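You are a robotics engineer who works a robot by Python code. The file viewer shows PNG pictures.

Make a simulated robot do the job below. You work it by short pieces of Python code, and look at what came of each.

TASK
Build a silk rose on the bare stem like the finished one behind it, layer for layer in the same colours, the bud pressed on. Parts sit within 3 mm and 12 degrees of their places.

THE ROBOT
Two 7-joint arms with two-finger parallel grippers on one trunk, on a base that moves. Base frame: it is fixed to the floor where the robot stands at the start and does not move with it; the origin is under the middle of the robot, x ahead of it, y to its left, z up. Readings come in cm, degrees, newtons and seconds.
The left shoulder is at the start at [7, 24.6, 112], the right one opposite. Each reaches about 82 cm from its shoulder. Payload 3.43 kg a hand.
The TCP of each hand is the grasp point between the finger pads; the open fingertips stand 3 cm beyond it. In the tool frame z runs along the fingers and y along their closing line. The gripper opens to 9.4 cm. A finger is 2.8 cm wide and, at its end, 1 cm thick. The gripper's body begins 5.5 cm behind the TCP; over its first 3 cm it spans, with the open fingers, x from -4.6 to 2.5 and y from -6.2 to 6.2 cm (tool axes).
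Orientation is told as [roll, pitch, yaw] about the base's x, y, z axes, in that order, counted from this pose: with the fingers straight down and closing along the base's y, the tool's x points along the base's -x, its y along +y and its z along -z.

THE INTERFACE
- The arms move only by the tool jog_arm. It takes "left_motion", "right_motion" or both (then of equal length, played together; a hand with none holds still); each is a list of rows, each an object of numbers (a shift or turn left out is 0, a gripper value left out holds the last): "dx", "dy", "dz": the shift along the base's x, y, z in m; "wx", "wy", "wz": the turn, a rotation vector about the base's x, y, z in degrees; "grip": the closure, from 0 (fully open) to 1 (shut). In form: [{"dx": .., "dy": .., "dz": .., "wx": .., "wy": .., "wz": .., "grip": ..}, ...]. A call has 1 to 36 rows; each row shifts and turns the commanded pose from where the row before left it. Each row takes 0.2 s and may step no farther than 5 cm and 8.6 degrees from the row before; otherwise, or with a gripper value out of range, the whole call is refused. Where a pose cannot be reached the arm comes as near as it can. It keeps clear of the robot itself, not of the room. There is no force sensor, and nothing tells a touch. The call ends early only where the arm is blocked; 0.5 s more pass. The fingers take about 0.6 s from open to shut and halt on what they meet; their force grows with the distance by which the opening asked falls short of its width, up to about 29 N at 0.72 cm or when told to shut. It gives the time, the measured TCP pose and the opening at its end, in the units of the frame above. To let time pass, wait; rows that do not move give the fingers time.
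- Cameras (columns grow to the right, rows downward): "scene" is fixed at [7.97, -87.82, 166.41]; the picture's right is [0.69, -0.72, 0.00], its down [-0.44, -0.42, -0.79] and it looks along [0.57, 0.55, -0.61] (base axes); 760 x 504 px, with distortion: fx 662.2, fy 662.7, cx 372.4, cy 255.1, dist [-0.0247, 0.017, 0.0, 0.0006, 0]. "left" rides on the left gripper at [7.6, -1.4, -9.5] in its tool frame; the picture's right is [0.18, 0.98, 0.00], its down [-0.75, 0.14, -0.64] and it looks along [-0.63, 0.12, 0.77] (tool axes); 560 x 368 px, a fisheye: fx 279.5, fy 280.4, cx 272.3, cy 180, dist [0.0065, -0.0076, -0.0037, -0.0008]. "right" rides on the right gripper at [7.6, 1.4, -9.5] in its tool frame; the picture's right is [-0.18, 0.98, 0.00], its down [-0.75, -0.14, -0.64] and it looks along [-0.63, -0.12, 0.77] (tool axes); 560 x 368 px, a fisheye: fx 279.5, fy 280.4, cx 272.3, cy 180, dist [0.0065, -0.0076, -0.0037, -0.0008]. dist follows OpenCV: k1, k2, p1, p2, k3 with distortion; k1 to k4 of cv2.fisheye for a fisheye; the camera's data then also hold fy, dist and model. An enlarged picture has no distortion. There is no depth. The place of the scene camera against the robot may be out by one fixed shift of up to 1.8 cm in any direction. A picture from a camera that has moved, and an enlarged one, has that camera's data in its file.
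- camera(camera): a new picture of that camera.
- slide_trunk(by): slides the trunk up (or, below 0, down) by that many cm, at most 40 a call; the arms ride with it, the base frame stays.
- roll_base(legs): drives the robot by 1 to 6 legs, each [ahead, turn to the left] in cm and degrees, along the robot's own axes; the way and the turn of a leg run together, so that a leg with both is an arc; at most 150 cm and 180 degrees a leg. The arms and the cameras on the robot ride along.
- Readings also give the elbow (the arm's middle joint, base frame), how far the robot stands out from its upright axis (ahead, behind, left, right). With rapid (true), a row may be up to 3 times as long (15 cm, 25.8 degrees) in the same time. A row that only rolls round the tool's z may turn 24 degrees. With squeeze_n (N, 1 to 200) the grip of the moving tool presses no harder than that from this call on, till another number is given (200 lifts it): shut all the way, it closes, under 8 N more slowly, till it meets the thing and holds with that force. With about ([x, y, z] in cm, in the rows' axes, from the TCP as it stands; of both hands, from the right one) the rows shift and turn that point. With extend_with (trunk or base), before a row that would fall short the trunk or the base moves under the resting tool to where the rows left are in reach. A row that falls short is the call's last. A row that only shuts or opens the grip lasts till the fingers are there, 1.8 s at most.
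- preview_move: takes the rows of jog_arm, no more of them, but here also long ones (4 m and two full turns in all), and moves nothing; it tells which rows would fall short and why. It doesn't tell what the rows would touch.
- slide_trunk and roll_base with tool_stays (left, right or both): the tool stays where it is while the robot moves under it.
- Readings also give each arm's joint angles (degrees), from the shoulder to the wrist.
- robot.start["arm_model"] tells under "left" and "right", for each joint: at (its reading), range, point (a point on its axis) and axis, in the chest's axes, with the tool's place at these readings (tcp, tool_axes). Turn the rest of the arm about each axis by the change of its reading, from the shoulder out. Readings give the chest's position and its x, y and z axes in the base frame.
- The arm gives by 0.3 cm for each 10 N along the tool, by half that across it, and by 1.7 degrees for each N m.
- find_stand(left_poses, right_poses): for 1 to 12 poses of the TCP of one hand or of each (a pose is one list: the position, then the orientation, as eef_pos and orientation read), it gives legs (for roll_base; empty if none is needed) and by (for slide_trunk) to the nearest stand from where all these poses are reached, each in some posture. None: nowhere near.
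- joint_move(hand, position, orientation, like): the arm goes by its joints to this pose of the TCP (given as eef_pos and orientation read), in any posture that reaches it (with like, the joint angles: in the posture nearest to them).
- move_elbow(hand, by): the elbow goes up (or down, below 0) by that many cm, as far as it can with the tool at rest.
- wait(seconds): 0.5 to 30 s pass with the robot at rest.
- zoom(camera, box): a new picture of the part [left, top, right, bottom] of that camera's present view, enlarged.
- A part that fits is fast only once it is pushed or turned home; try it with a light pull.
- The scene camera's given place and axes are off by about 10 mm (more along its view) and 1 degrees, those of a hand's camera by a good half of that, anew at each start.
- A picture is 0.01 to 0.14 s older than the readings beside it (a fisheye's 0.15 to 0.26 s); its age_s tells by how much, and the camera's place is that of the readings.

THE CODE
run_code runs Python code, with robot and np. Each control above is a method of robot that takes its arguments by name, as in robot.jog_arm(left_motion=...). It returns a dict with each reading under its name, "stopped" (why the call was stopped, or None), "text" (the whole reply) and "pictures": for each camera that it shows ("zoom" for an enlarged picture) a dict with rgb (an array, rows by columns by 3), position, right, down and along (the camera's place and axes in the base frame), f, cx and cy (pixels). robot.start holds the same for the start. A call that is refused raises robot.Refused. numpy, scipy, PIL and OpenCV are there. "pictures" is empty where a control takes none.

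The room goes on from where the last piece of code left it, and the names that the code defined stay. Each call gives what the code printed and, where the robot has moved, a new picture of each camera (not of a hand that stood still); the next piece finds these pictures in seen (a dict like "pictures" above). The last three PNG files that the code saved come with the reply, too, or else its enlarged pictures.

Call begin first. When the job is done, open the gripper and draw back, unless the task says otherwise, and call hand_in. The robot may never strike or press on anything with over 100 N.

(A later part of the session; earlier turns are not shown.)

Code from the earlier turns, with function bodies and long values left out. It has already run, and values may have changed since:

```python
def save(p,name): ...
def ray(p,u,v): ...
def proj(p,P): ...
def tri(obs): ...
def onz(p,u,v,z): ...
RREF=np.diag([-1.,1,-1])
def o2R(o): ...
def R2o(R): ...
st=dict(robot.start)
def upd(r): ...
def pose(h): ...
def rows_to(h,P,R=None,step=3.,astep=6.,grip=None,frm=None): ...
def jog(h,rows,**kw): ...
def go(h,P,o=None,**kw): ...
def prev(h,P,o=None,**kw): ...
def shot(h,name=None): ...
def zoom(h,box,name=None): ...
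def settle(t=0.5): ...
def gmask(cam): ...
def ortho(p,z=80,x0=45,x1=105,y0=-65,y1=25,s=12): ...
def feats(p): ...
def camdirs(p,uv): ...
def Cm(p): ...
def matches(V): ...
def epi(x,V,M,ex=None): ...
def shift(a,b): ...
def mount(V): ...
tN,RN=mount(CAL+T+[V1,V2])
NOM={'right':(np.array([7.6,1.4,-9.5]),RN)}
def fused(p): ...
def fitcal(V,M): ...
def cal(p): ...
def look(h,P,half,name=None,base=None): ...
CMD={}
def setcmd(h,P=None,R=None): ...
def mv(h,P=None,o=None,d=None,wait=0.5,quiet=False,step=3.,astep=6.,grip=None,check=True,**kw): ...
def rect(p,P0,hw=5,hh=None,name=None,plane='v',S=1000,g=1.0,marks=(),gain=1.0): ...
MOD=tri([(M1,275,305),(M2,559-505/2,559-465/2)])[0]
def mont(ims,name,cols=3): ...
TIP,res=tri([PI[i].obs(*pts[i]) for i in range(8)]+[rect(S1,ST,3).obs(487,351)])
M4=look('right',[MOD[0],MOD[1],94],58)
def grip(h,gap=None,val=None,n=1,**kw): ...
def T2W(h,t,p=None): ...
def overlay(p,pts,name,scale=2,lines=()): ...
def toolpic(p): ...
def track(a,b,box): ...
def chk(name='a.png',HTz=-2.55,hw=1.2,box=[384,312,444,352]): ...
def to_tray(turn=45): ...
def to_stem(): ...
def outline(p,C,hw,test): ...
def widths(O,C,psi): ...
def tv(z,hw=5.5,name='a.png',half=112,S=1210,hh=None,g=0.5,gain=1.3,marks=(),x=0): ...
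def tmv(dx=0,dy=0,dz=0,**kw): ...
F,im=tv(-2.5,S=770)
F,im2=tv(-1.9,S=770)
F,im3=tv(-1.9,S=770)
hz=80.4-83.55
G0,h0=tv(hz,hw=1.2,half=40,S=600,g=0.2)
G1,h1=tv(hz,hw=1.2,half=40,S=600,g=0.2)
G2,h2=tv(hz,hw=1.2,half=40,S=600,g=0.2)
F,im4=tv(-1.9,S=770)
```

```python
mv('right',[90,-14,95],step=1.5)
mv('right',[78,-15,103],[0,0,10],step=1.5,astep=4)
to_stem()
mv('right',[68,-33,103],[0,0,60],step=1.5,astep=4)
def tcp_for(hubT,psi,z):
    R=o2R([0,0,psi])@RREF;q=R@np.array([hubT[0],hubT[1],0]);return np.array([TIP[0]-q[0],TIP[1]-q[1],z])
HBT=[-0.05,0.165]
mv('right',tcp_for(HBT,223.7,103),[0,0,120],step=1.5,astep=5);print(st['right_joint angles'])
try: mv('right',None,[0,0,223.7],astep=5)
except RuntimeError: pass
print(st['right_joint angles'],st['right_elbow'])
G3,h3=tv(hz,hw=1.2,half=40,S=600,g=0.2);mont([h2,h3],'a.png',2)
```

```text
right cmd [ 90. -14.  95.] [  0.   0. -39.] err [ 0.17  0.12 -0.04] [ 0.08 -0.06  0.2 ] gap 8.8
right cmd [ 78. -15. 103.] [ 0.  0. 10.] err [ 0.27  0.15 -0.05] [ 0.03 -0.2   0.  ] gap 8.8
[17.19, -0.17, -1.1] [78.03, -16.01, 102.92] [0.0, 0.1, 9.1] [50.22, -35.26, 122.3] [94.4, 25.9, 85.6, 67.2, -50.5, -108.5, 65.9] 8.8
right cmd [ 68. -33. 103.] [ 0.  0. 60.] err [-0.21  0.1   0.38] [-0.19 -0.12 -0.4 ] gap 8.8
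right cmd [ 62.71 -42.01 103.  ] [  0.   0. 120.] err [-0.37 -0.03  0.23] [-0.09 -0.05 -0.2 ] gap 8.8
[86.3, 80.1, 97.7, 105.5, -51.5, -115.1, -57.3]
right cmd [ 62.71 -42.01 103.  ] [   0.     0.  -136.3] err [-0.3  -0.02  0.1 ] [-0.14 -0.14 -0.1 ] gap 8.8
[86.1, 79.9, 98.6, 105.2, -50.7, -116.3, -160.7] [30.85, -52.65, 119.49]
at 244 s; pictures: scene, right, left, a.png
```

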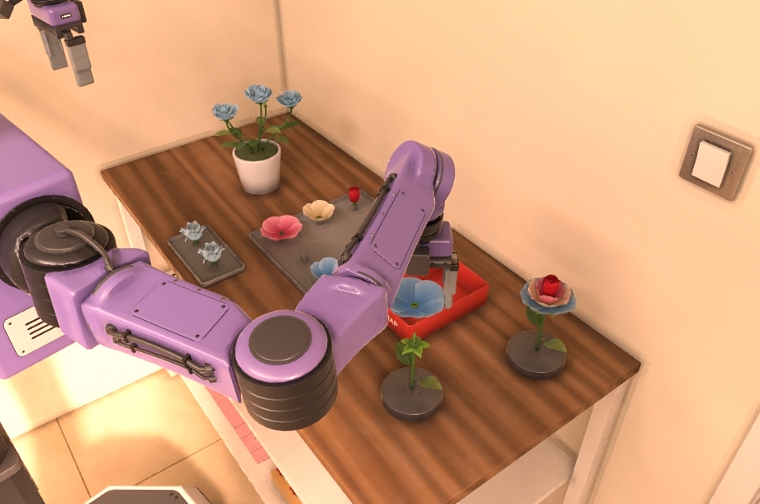

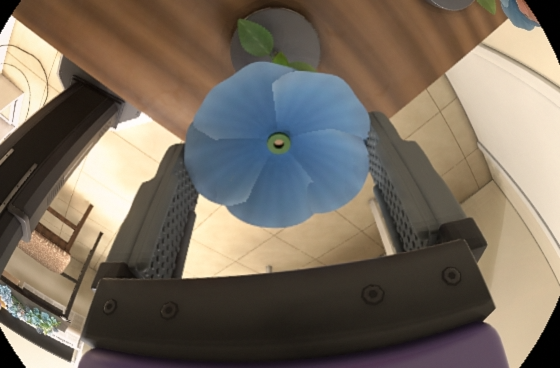

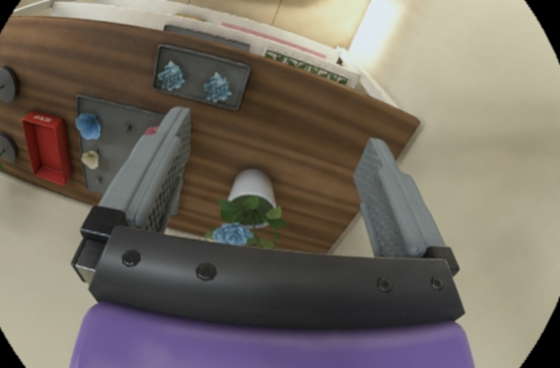

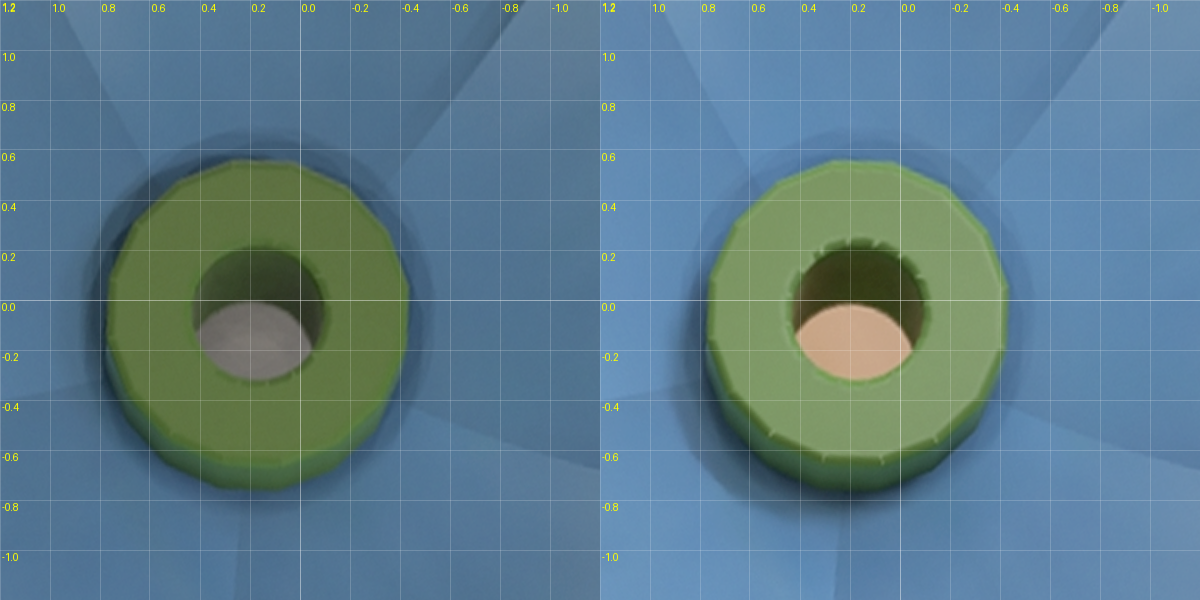

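```python
def fpose(h='right'):
    p=shot(h);t,R=NOM[h];P,Rt=p['tcp'];return 0.5*(P+p['position']-Rt@tN),Rt
def approach(hubT,psi,zs,ERR=None):
    ERR=[] if ERR is None else ERR
    for z in zs:
        off=np.mean(ERR[-4:],0) if ERR else np.zeros(3)
        mv('right',tcp_for(hubT,psi,z)-off,step=0.5,quiet=True)
        f,_=fpose();ERR.append(f-CMD['right'][0]);print('z',z,'off target',f-tcp_for(hubT,psi,z),'bias',ERR[-1])
    return ERR
Zs=zoom('scene',[384,312,444,352]);
# scene camera shift from the pin tip seen earlier in zoom [374,300,454,353] at (385,314)
Zt=zoom('scene',[374,300,454,353]);o_,d_=ray(Zt,385,314);SH=(TIP-o_)-d_*((TIP-o_)@d_);print('scene shift',SH)
def sz(box=[384,312,444,352]):
    Z=zoom('scene',box);Z['position']=Z['position']+SH;return Z
def chk(hz,name='a.png',hw=1.2,box=[384,312,444,352]):
    F=look('right',T2W('right',[0,0,-hz]),40)
    tp=toolpic(F);P,R=fpose();tipT=RREF@R.T@(TIP-P);print('tip in tool',tipT)
    a=rect(tp,[0,0,hz],hw,plane='h',S=700,g=0.2,gain=1.3,marks=[tipT])
    Z=sz(box);b=rect(Z,[TIP[0],TIP[1],P[2]+hz],hw,plane='h',S=700,g=0.2,gain=1.3,marks=[TIP])
    mont([a,b],name,2);return F,Z
E=approach(HBT,223.7,[102,101,100,99,98.4,97.9])
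F,Z=chk(hz)
```

```text
scene shift [-1.97 -0.27 -1.76]
z 102 off target [-0.23 -0.06  0.28] bias [-0.23 -0.06  0.28]
z 101 off target [-0.04  0.11  0.05] bias [-0.27  0.05  0.33]
z 100 off target [ 0.02  0.09 -0.09] bias [-0.22  0.09  0.21]
z 99 off target [-0.09  0.06 -0.19] bias [-0.33  0.09  0.08]
z 98.4 off target [-0.07  0.01 -0.04] bias [-0.33  0.05  0.19]
z 97.9 off target [ 0.02 -0.07 -0.02] bias [-0.27  0.01  0.18]
tip in tool [-0.08  0.09 -3.94]
at 252 s; pictures: scene, right, a.png
```

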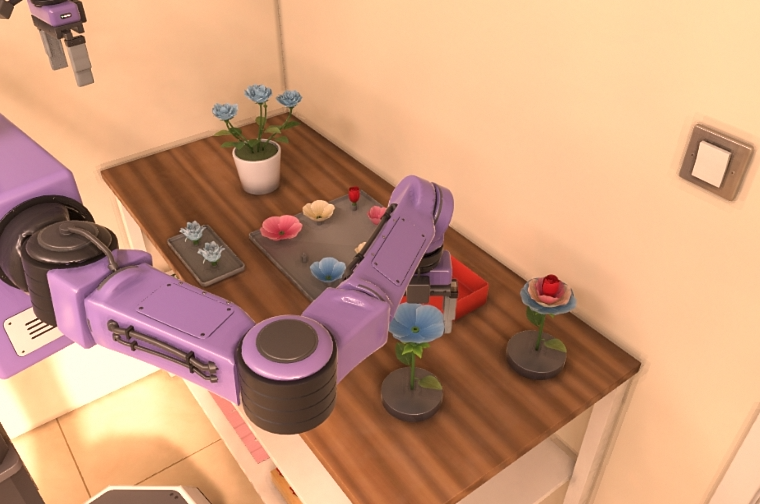

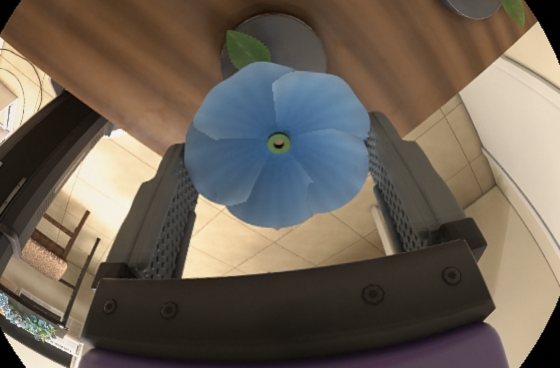

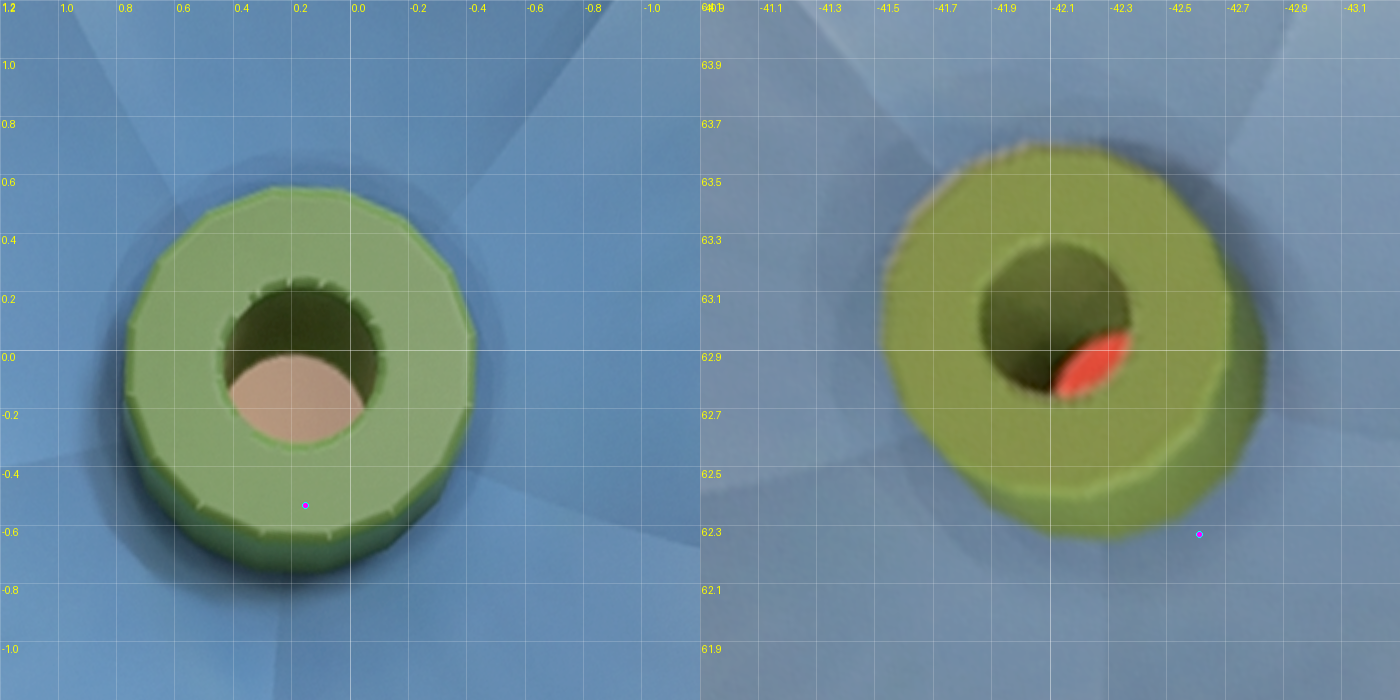

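```python
mv('right',d=[-0.06,0.04,-0.4],step=0.2)
F,Z=chk(hz)
```

```text
right cmd [ 62.94 -42.04  97.3 ] [   0.     0.  -136.3] err [-0.18 -0.01  0.19] [-0.14 -0.14 -0.1 ] gap 8.8
tip in tool [-0.08  0.17 -3.57]
at 253 s; pictures: scene, right, a.png
```

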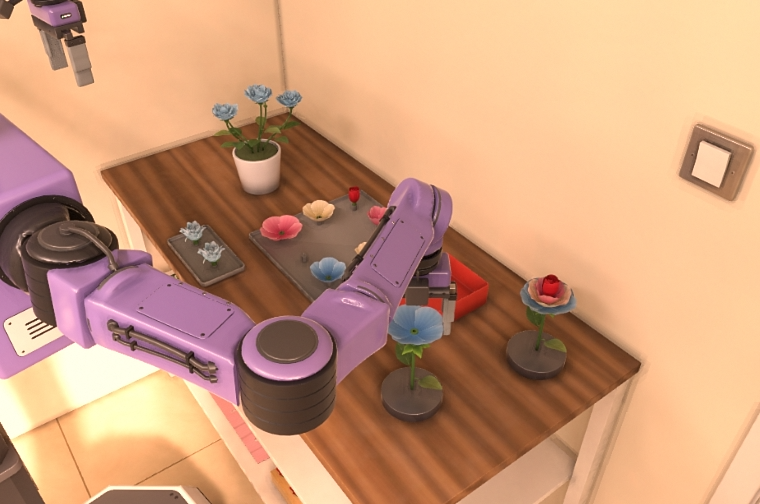

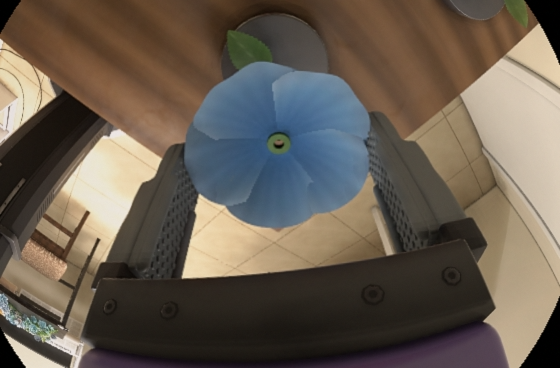

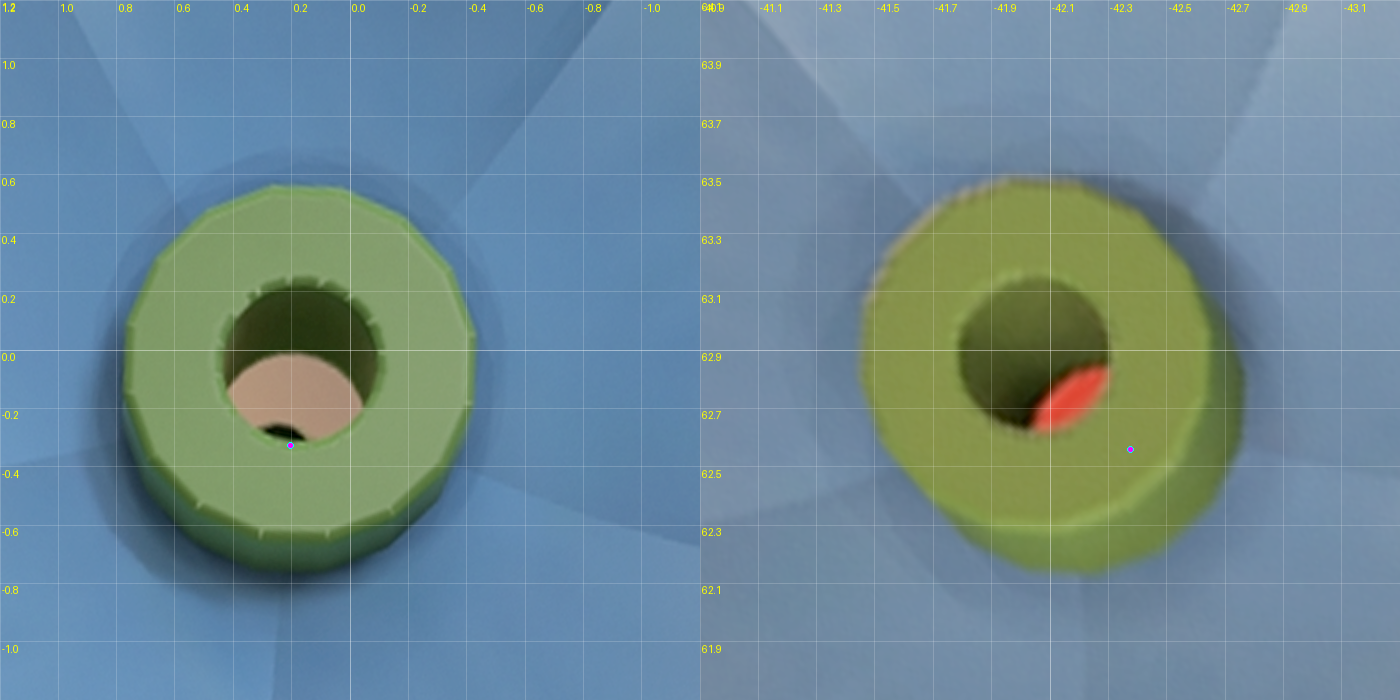

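```python
mv('right',d=[0.03,-0.02,-0.6],step=0.15)
F,Z=chk(hz)
```

```text
right cmd [ 62.97 -42.06  96.7 ] [   0.     0.  -136.3] err [-0.12  0.11  0.03] [-0.14 -0.14 -0.1 ] gap 8.8
tip in tool [-0.03  0.18 -2.87]
at 255 s; pictures: scene, right, a.png
```

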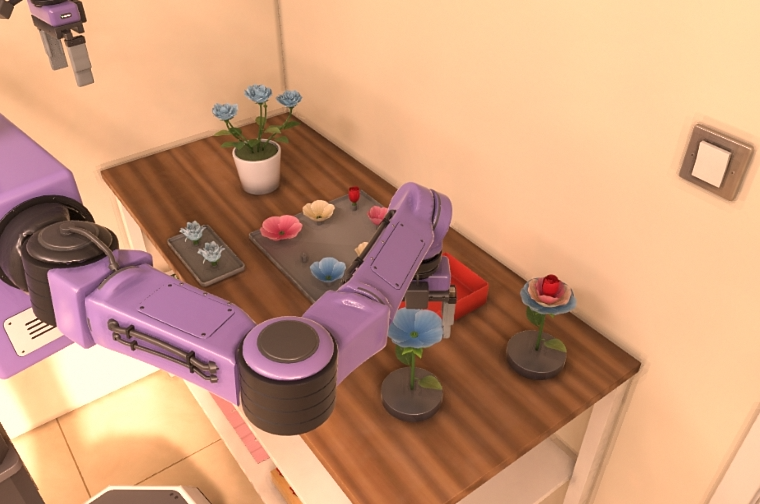

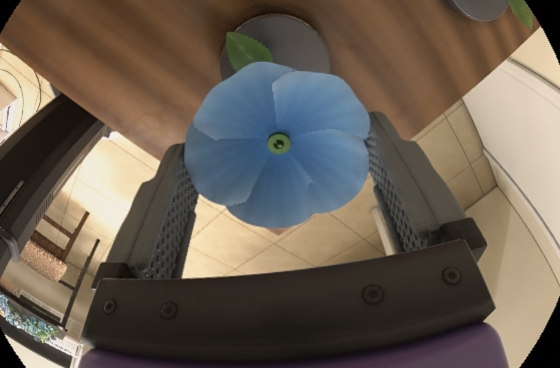

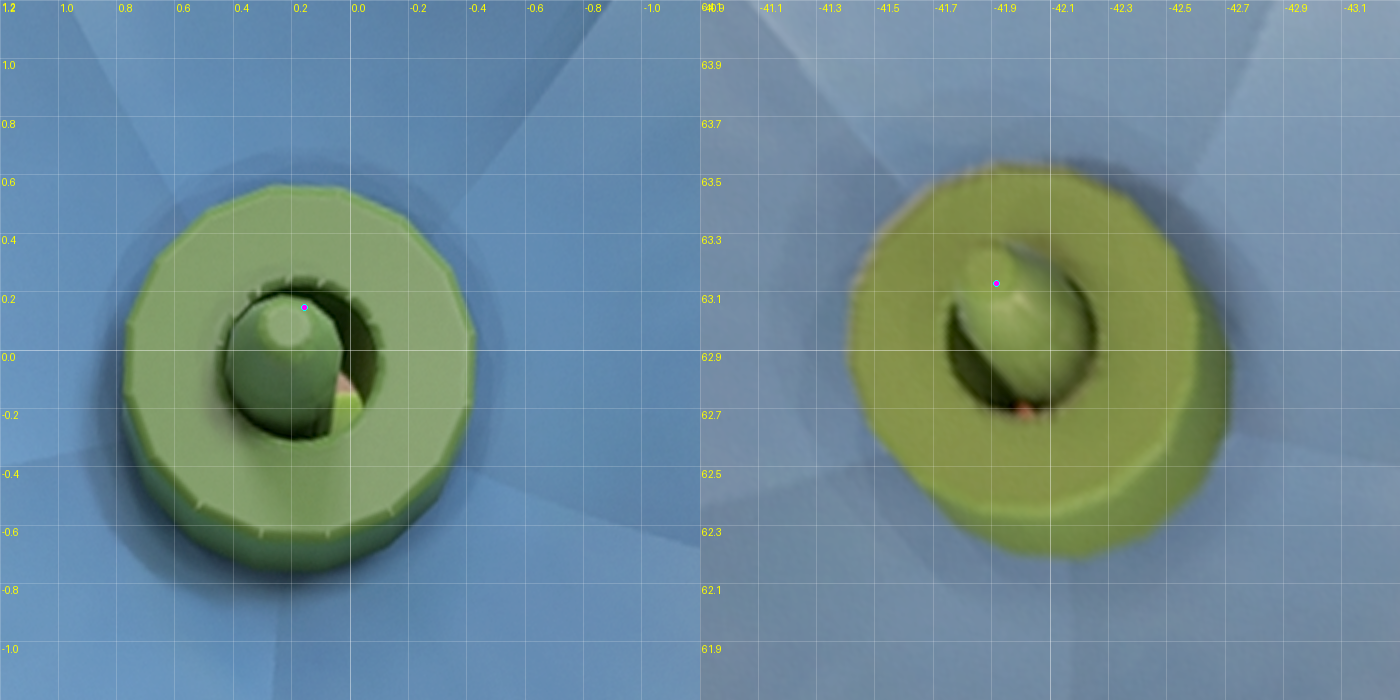

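```python
tmv(0,0.04,-1.55,step=0.25)
F,Z=chk(hz)
grip('right',val=0,squeeze_n=30)
Za=sz([374,315,454,368])
tmv(0,0,1.5,step=0.3)
tmv(0,0,5,step=1.5)
Z=zoom('scene',[374,315,454,368],'c.png')
```

```text
right cmd [ 62.99 -42.09  95.15] [   0.     0.  -136.3] err [-0.21  0.07  0.1 ] [-0.08 -0.21 -0.1 ] gap 8.8
tip in tool [-0.1  0.1 -1.3]
gap 9.39
right cmd [ 62.99 -42.09  96.65] [   0.     0.  -136.3] err [-0.34  0.    0.09] [-0.08 -0.21 -0.1 ] gap 9.39
right cmd [ 62.99 -42.09 101.65] [   0.     0.  -136.3] err [-0.29  0.01  0.18] [-0.08 -0.21 -0.1 ] gap 9.39
at 262 s; pictures: scene, right, a.png, c.png
```

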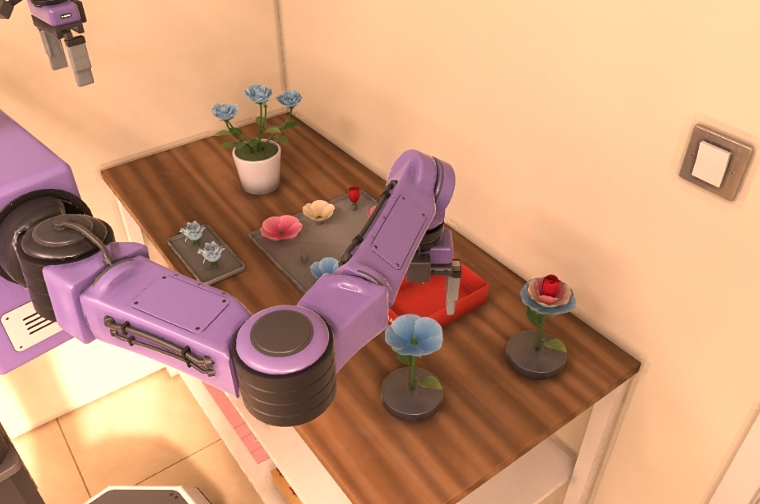

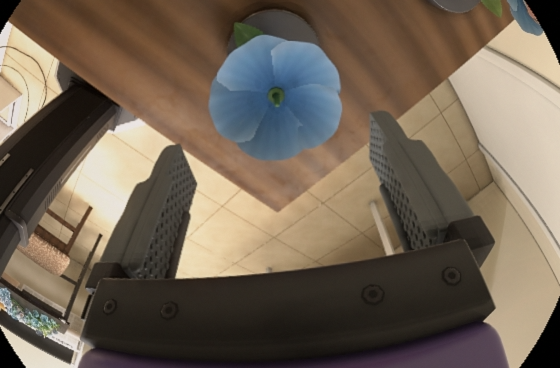

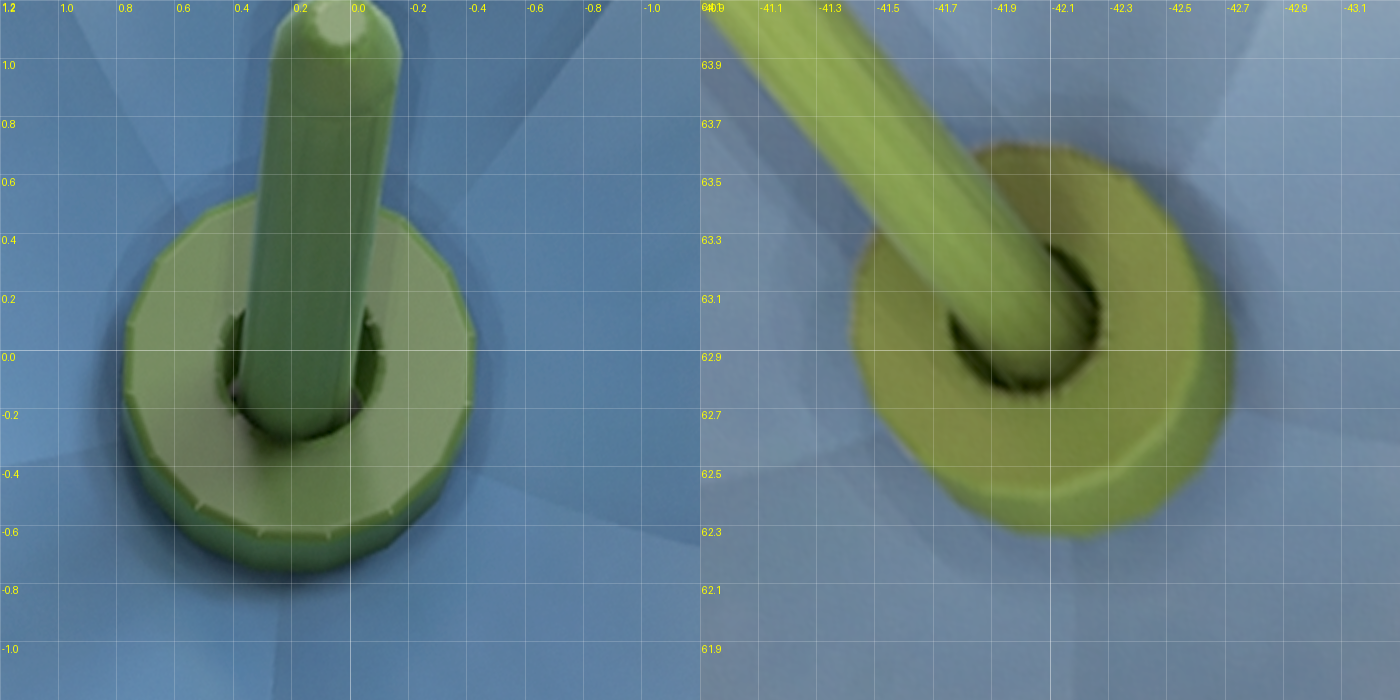

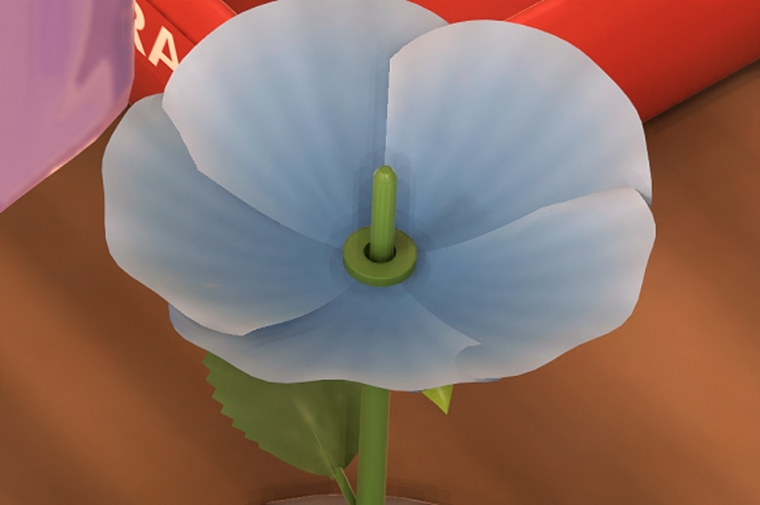

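```python
mv('right',d=[0,0,3],o=[0,0,120],astep=8,quiet=True)
to_tray(50)
Cc=np.array([86.15,6.6,82.7])
CV=[]
mv('right',[84,0,100],[0,0,0],quiet=True)
for P,o in [([87,6.6,94],[0,0,0]),([86.1,7,93],[0,0,90]),([86.1,4,93],[0,0,-35])]:
    mv('right',P,o);CV.append(look('right',Cc,56))
mont([rect(p,Cc,4.5,plane='h',S=720,g=1,gain=1.2) for p in CV]+[rect(M4,[MOD[0],MOD[1],94.55],4.5,plane='h',S=720,gain=1.2)],'a.png',2)
```

```text
[16.81, -0.11, 48.8] [77.22, -15.94, 105.28] [0.1, -0.1, 8.9] [52.83, -36.42, 113.73] [118.4, 121.3, 79.4, 117.2, -42.9, -139.9, 90.0] 9.39
right cmd [87.   6.6 94. ] [0. 0. 0.] err [ 0.02  0.08 -0.06] [ 0.2  0.1 -0. ] gap 9.39
right cmd [86.1  7.  93. ] [ 0.  0. 90.] err [ 0.07  0.02 -0.09] [ 0.2 -0.  -0.1] gap 9.39
right cmd [86.1  4.  93. ] [  0.   0. -35.] err [ 0.09  0.07 -0.03] [-0.2  -0.11 -0.  ] gap 9.39
at 292 s; pictures: scene, right, left, a.png
```

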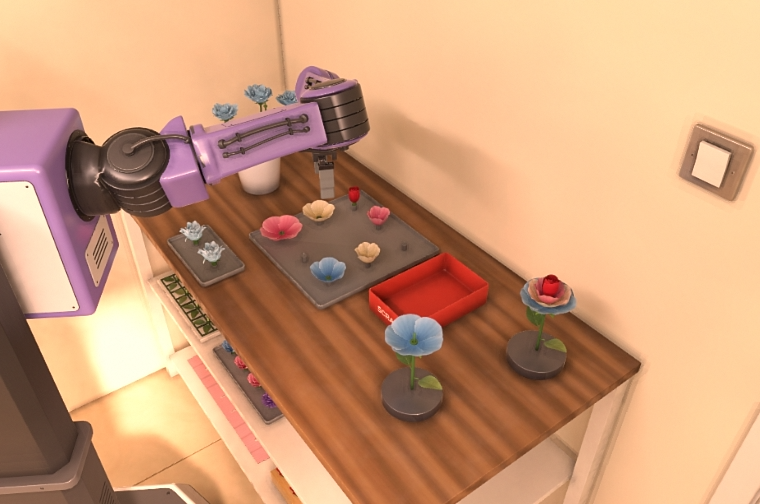

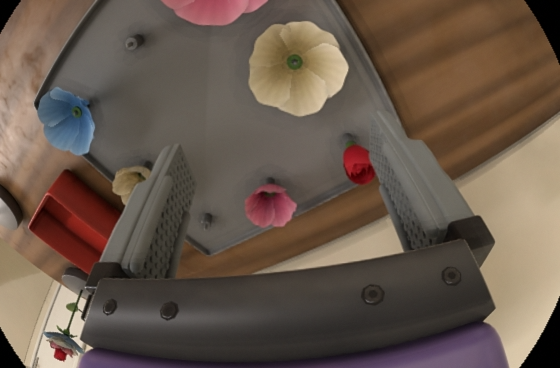

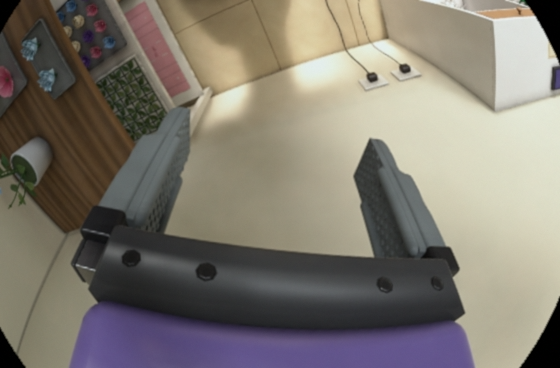

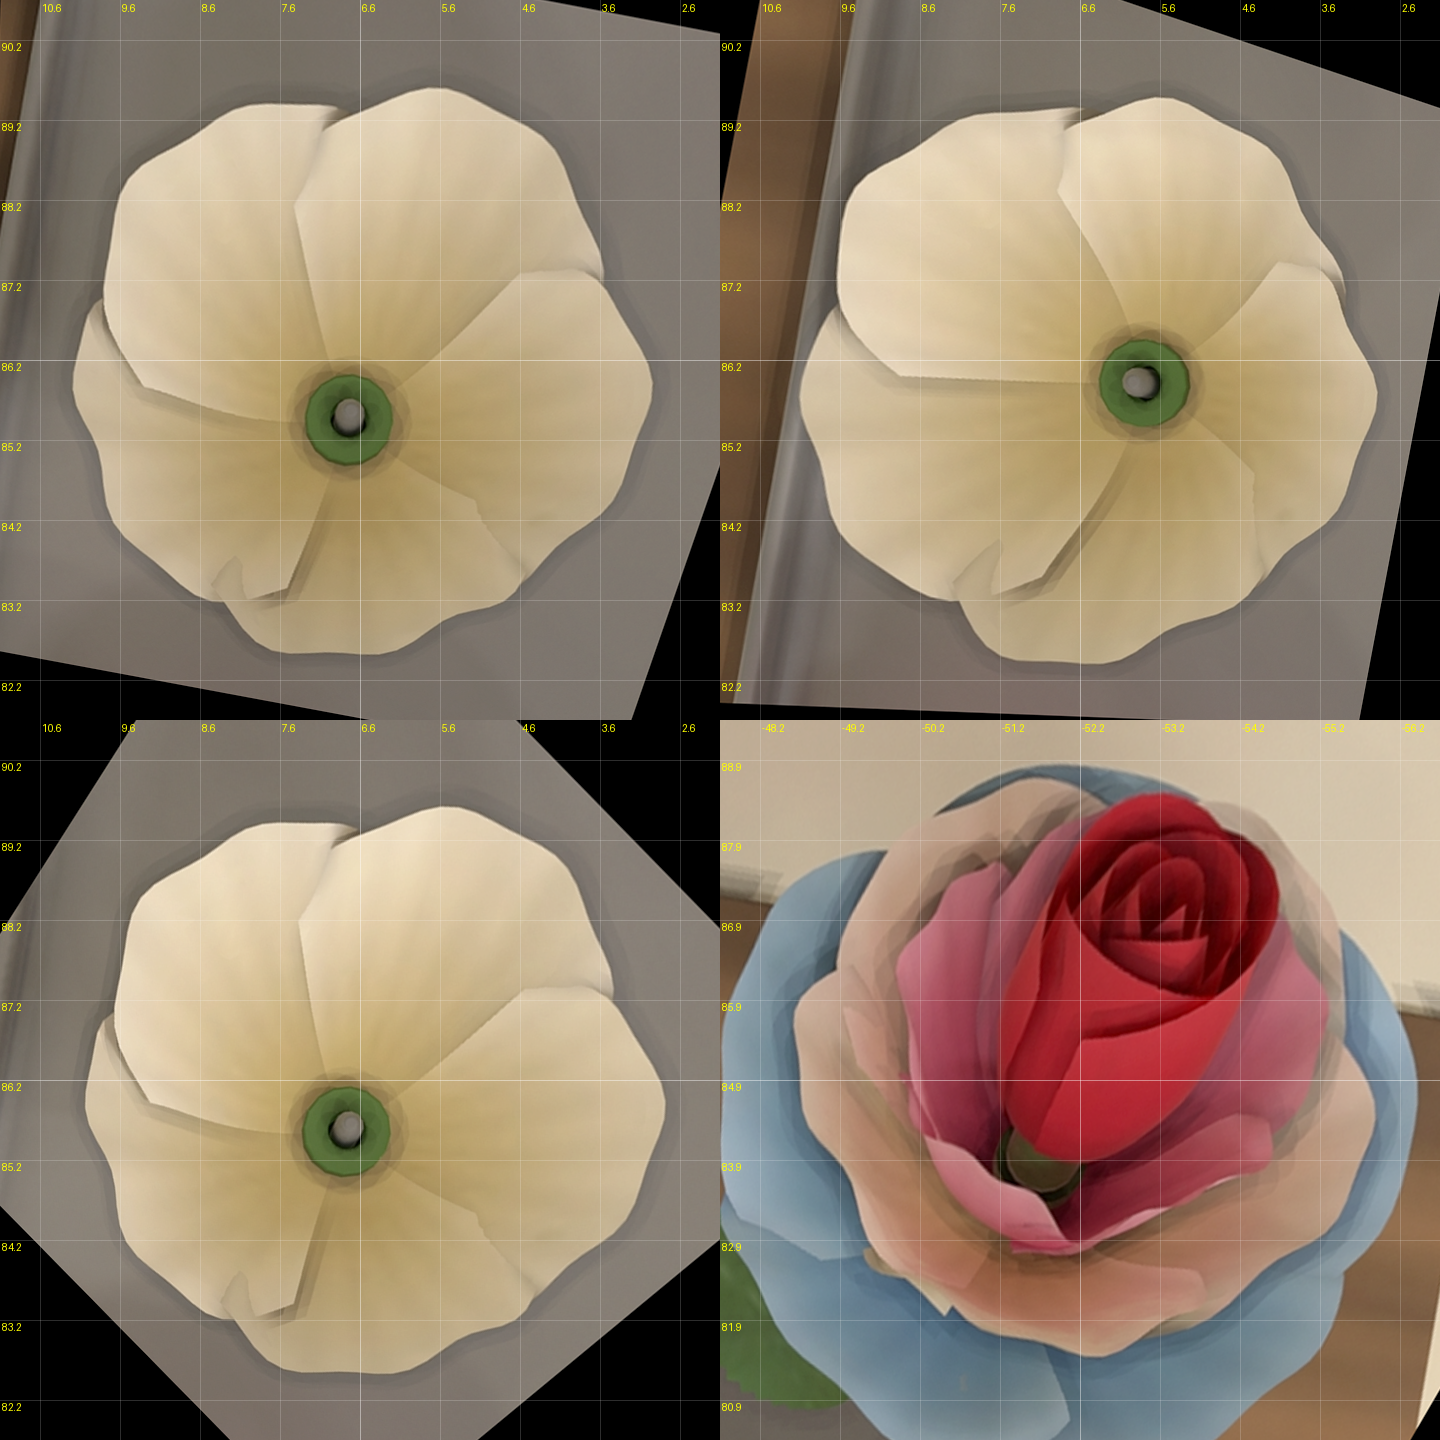

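```python
I=[rect(p,Cc,4.5,plane='h',S=720) for p in CV]
HM=tri([I[0].obs(349,419),I[1].obs(424,383),I[2].obs(346,411)]);print(HM)
for pp in [[(652,383),(657,395),(665,385)],[(73,383),(80,397),(85,383)],[(437,88),(440,97),(448,87)],[(225,602),(238,601),(238,600)],[(603,280),(620,283),(612,275)]]: print(tri([I[i].obs(*q) for i,q in enumerate(pp)])[0])
OC=[outline(p,Cc,4.5,lambda a:(a[...,0]>150)&(a[...,0]-a[...,2]>28)&(a[...,1]>0.8*a[...,0])) for p in CV]
for psi in range(-90,90,8): print(psi,np.array([widths(O,HM[0],psi)[0] for O in OC]),np.mean([widths(O,HM[0],psi) for O in OC],0))
Im=rect(M4,[MOD[0],MOD[1],94.55],4.5,plane='h',S=720)
mp=np.array([Im.back(x-720,y-720)[:2] for x,y in [(1040,778),(985,790),(920,825),(870,880),(838,960),(800,995),(795,1030),(802,1090),(835,1140),(860,1225),(880,1250),(945,1314),(955,1310),(1020,1342),(1095,1356),(1135,1350),(1190,1325),(1245,1290),(1290,1240),(1340,1205),(1372,1140),(1374,1100),(1345,1040),(1345,980),(1335,925),(1290,850),(1240,805)]])-MOD[:2]
def rotfit(O,C,mp):
    q=O-C[:2];a=np.degrees(np.arctan2(q[:,1],q[:,0]));r=np.hypot(*q.T);k=np.argsort(a)
    am=np.degrees(np.arctan2(mp[:,1],mp[:,0]));rm=np.hypot(*mp.T);A=np.c_[np.ones(len(am)),np.cos(np.radians(am)),np.sin(np.radians(am))];out=[]
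    for t in range(-180,180,2):
        e=rm-np.interp(am-t,a[k],r[k],period=360);e=e-A@np.linalg.lstsq(A,e,rcond=None)[0];out.append((round(e.std(),3),t))
    return sorted(out)[:10]
print(rotfit(OC[0],HM[0],mp))
```

```text
(array([86.01,  6.54, 80.57]), [0.09119964000811222, 0.06986853640669817, 0.05858978747745821])
[85.76  2.9  82.89]
[85.76 10.07 82.89]
[89.44  5.58 82.88]
[83.14  8.19 82.61]
[87.21  3.44 82.52]
-90 [7.06 7.07 7.07] [ 7.07 -0.03  0.84 -0.04]
-82 [7.01 7.01 7.02] [ 7.01 -0.06 -0.87 -0.23]
-74 [7.05 7.04 7.06] [ 7.05  0.02 -0.49 -0.54]
-66 [6.99 6.98 7.  ] [ 6.99  0.09 -0.11 -1.  ]
-58 [7.01 7.   7.  ] [ 7.    0.09 -0.9   0.  ]
-50 [7.08 7.07 7.07] [ 7.07  0.15 -0.44 -0.35]
-42 [7.19 7.17 7.2 ] [ 7.19  0.13 -0.16  0.78]
-34 [7.26 7.24 7.27] [7.26 0.08 0.36 0.39]
-26 [7.21 7.19 7.23] [7.21 0.03 0.64 0.14]
-18 [7.11 7.08 7.12] [ 7.1  -0.04  1.12  0.68]
-10 [7.16 7.13 7.18] [ 7.16 -0.08 -0.63  0.24]
-2 [7.23 7.2  7.24] [ 7.22 -0.05 -0.19 -0.19]
6 [7.2  7.18 7.21] [ 7.2  -0.02  0.06 -0.52]
14 [7.06 7.05 7.07] [ 7.06  0.01  0.43 -0.93]
22 [6.93 7.05 6.94] [ 6.97  0.08 -0.56 -0.84]
30 [7.11 7.09 7.11] [ 7.1   0.07 -0.13  1.11]
38 [7.21 7.2  7.23] [ 7.21 -0.    0.28  0.67]
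46 [7.22 7.19 7.23] [ 7.21 -0.07  0.57  0.38]
54 [7.21 7.1  7.22] [ 7.18 -0.1  -0.97 -0.14]
62 [7.27 7.18 7.28] [ 7.25 -0.03 -0.63 -0.46]
70 [7.35 7.28 7.35] [ 7.32 -0.01 -0.19 -0.03]
78 [7.32 7.27 7.32] [ 7.3   0.    0.24 -0.34]
86 [7.17 7.14 7.18] [ 7.16  0.01  0.64 -0.79]
[(np.float64(0.114), -86), (np.float64(0.119), -80), (np.float64(0.124), -88), (np.float64(0.138), -8), (np.float64(0.14), -10), (np.float64(0.143), -90), (np.float64(0.145), -156), (np.float64(0.149), -18), (np.float64(0.151), -154), (np.float64(0.151), -92)]
at 292 s; pictures: none, as the robot has not moved
```

```python
grip('right',8.2)
mv('right',[85.98,6.6,89],[0,0,22])
mv('right',[85.98,6.6,85.9],step=1)
F,im=tv(-3.05,hw=4.5,half=100,S=990)
```

```text
gap 8.2
right cmd [85.98  6.6  89.  ] [ 0.  0. 22.] err [ 0.19  0.15 -0.11] [-0.32 -0.02 -0.2 ] gap 8.2
right cmd [85.98  6.6  85.9 ] [ 0.  0. 22.] err [ 0.15  0.16 -0.1 ] [-0.32 -0.02 -0.2 ] gap 8.2
at 298 s; pictures: scene, right, a.png
```

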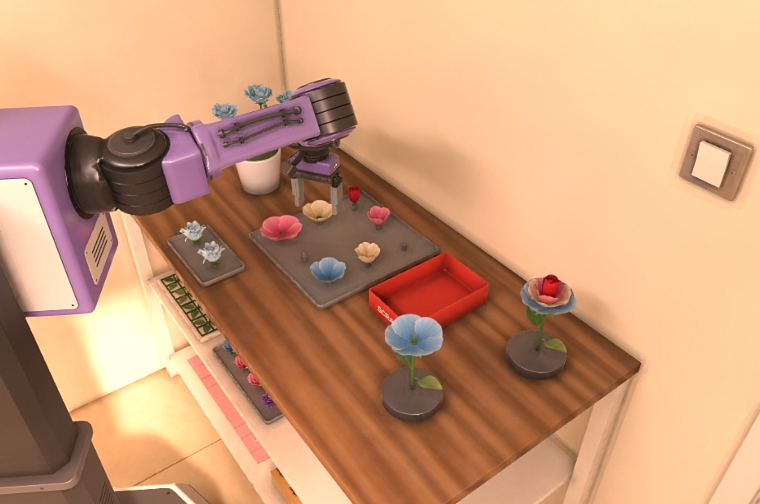

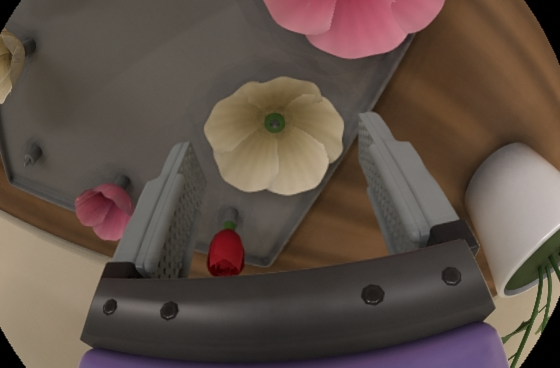

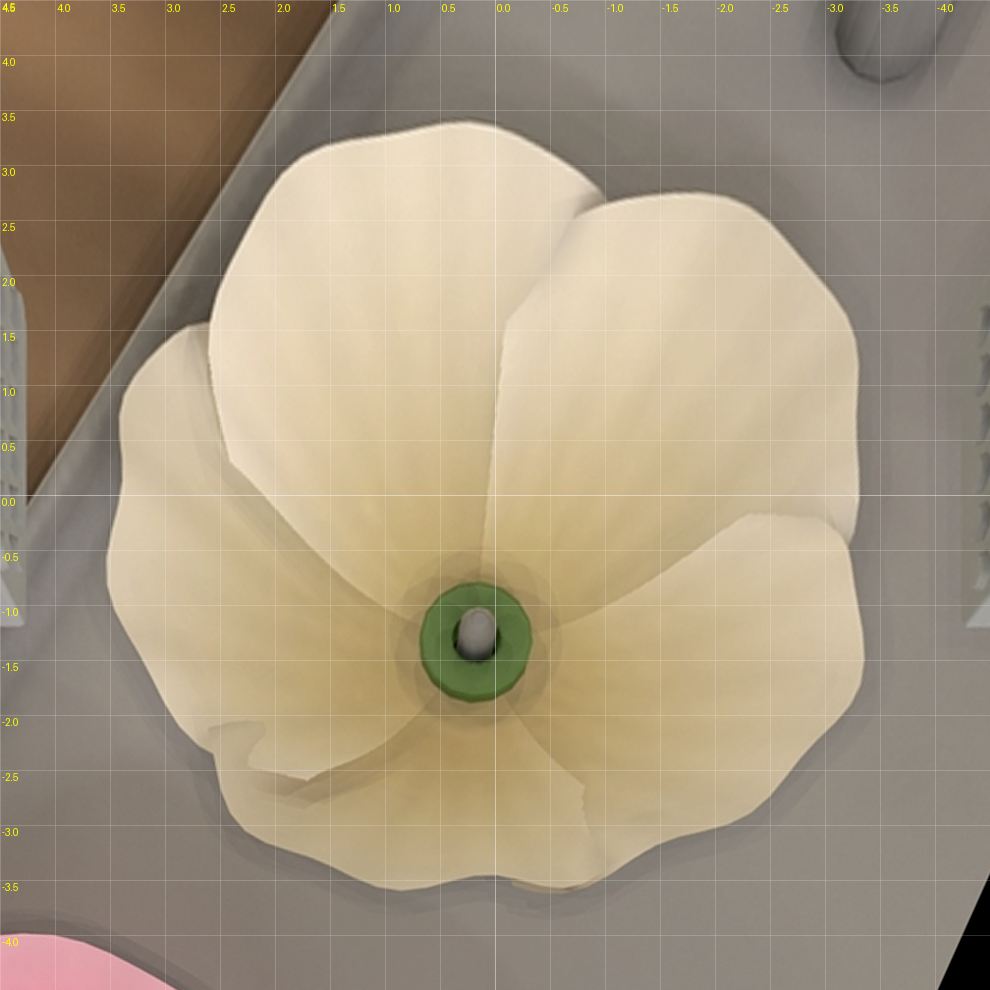

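```python
tmv(-0.12,0.02,-1.05,step=0.3)
f,_=fpose();hz=80.45-f[2];print(f,hz)
F,ima=tv(-2.0,hw=4.5,half=105,S=720)
grip('right',val=1,squeeze_n=4);settle(1);print(st['right_finger_gap'])
F,imb=tv(-2.0,hw=4.5,half=105,S=720);mont([ima,imb],'a.png',2)
G0,h0=tv(hz,hw=1.2,half=40,S=600,g=0.2,name='b.png')
mont([ima,imb],'a.png',2)
```

```text
right cmd [85.86  6.57 84.85] [ 0.  0. 22.] err [ 0.07  0.17 -0.02] [-0.32 -0.02 -0.2 ] gap 8.2
[85.95  6.77 84.84] -4.390384998158169
gap 6.74
6.74
at 302 s; pictures: scene, right, b.png, a.png
```

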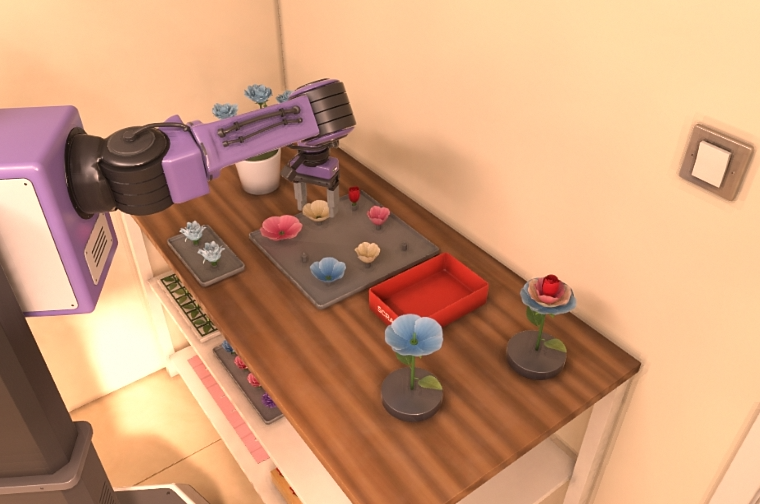

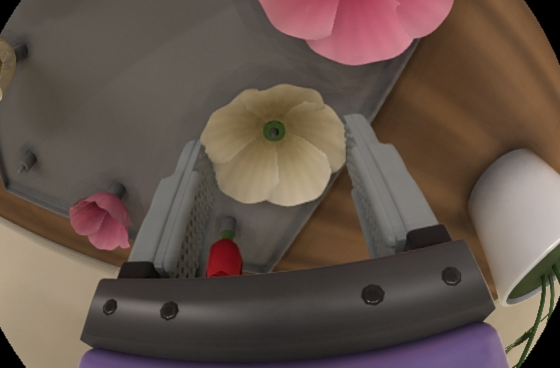

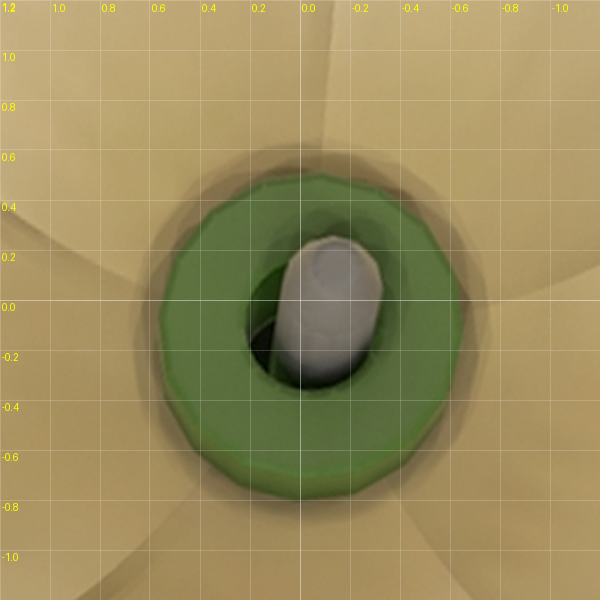

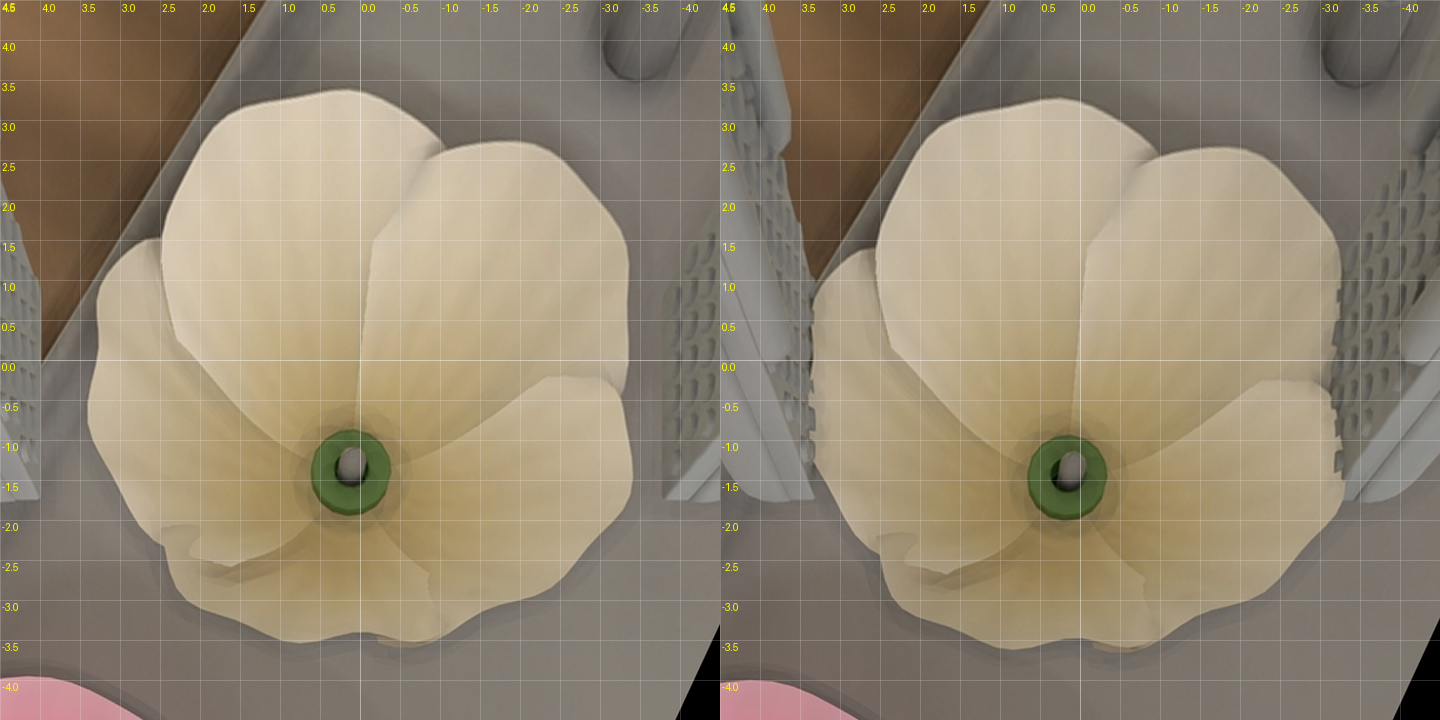

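```python
tmv(0,-0.06,0.6,step=0.15)
G1,h1=tv(hz,hw=1.2,half=40,S=600,g=0.2)
tmv(0,0,2.5,step=0.4)
G2,h2=tv(hz,hw=1.2,half=40,S=600,g=0.2)
assert st['right_finger_gap']>6.5
mv('right',[85,4,95],step=1.5)
mv('right',[78,-15,104],[0,0,10],step=1.5,astep=4)
to_stem()
mv('right',[68,-33,104],[0,0,-30],step=1.5,astep=4)
mv('right',[62.9,-42.1,104],[0,0,-63],step=1.5,astep=4);print(st['right_joint angles'],st['right_elbow'])
G3,h3=tv(hz,hw=1.2,half=40,S=600,g=0.2);mont([h1,h2,h3],'a.png',3)
```

```text
right cmd [85.88  6.52 85.45] [ 0.  0. 22.] err [0.02 0.23 0.04] [-0.32 -0.02 -0.2 ] gap 6.74
right cmd [85.88  6.52 87.95] [ 0.  0. 22.] err [0.07 0.25 0.01] [-0.32 -0.02 -0.2 ] gap 6.74
right cmd [85.  4. 95.] [ 0.  0. 22.] err [-0.04  0.14  0.02] [-0.32 -0.02 -0.2 ] gap 6.74
right cmd [ 78. -15. 104.] [ 0.  0. 10.] err [-0.1   0.17  0.02] [0.18 0.13 0.2 ] gap 6.74
[16.96, 0.11, -0.4] [77.75, -14.94, 103.93] [0.0, -0.1, 9.6] [50.71, -34.19, 125.98] [103.9, 25.1, 71.9, 68.6, -42.8, -100.6, 61.8] 6.74
right cmd [ 68. -33. 104.] [  0.   0. -30.] err [ 0.2   0.15 -0.06] [-0.09  0.05 -0.1 ] gap 6.74
right cmd [ 62.9 -42.1 104. ] [  0.   0. -63.] err [0.04 0.02 0.13] [0.09 0.05 0.2 ] gap 6.74
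[128.8, 78.8, 51.9, 104.7, -49.0, -107.2, 120.1] [31.08, -52.46, 123.5]
at 328 s; pictures: scene, right, left, a.png
```

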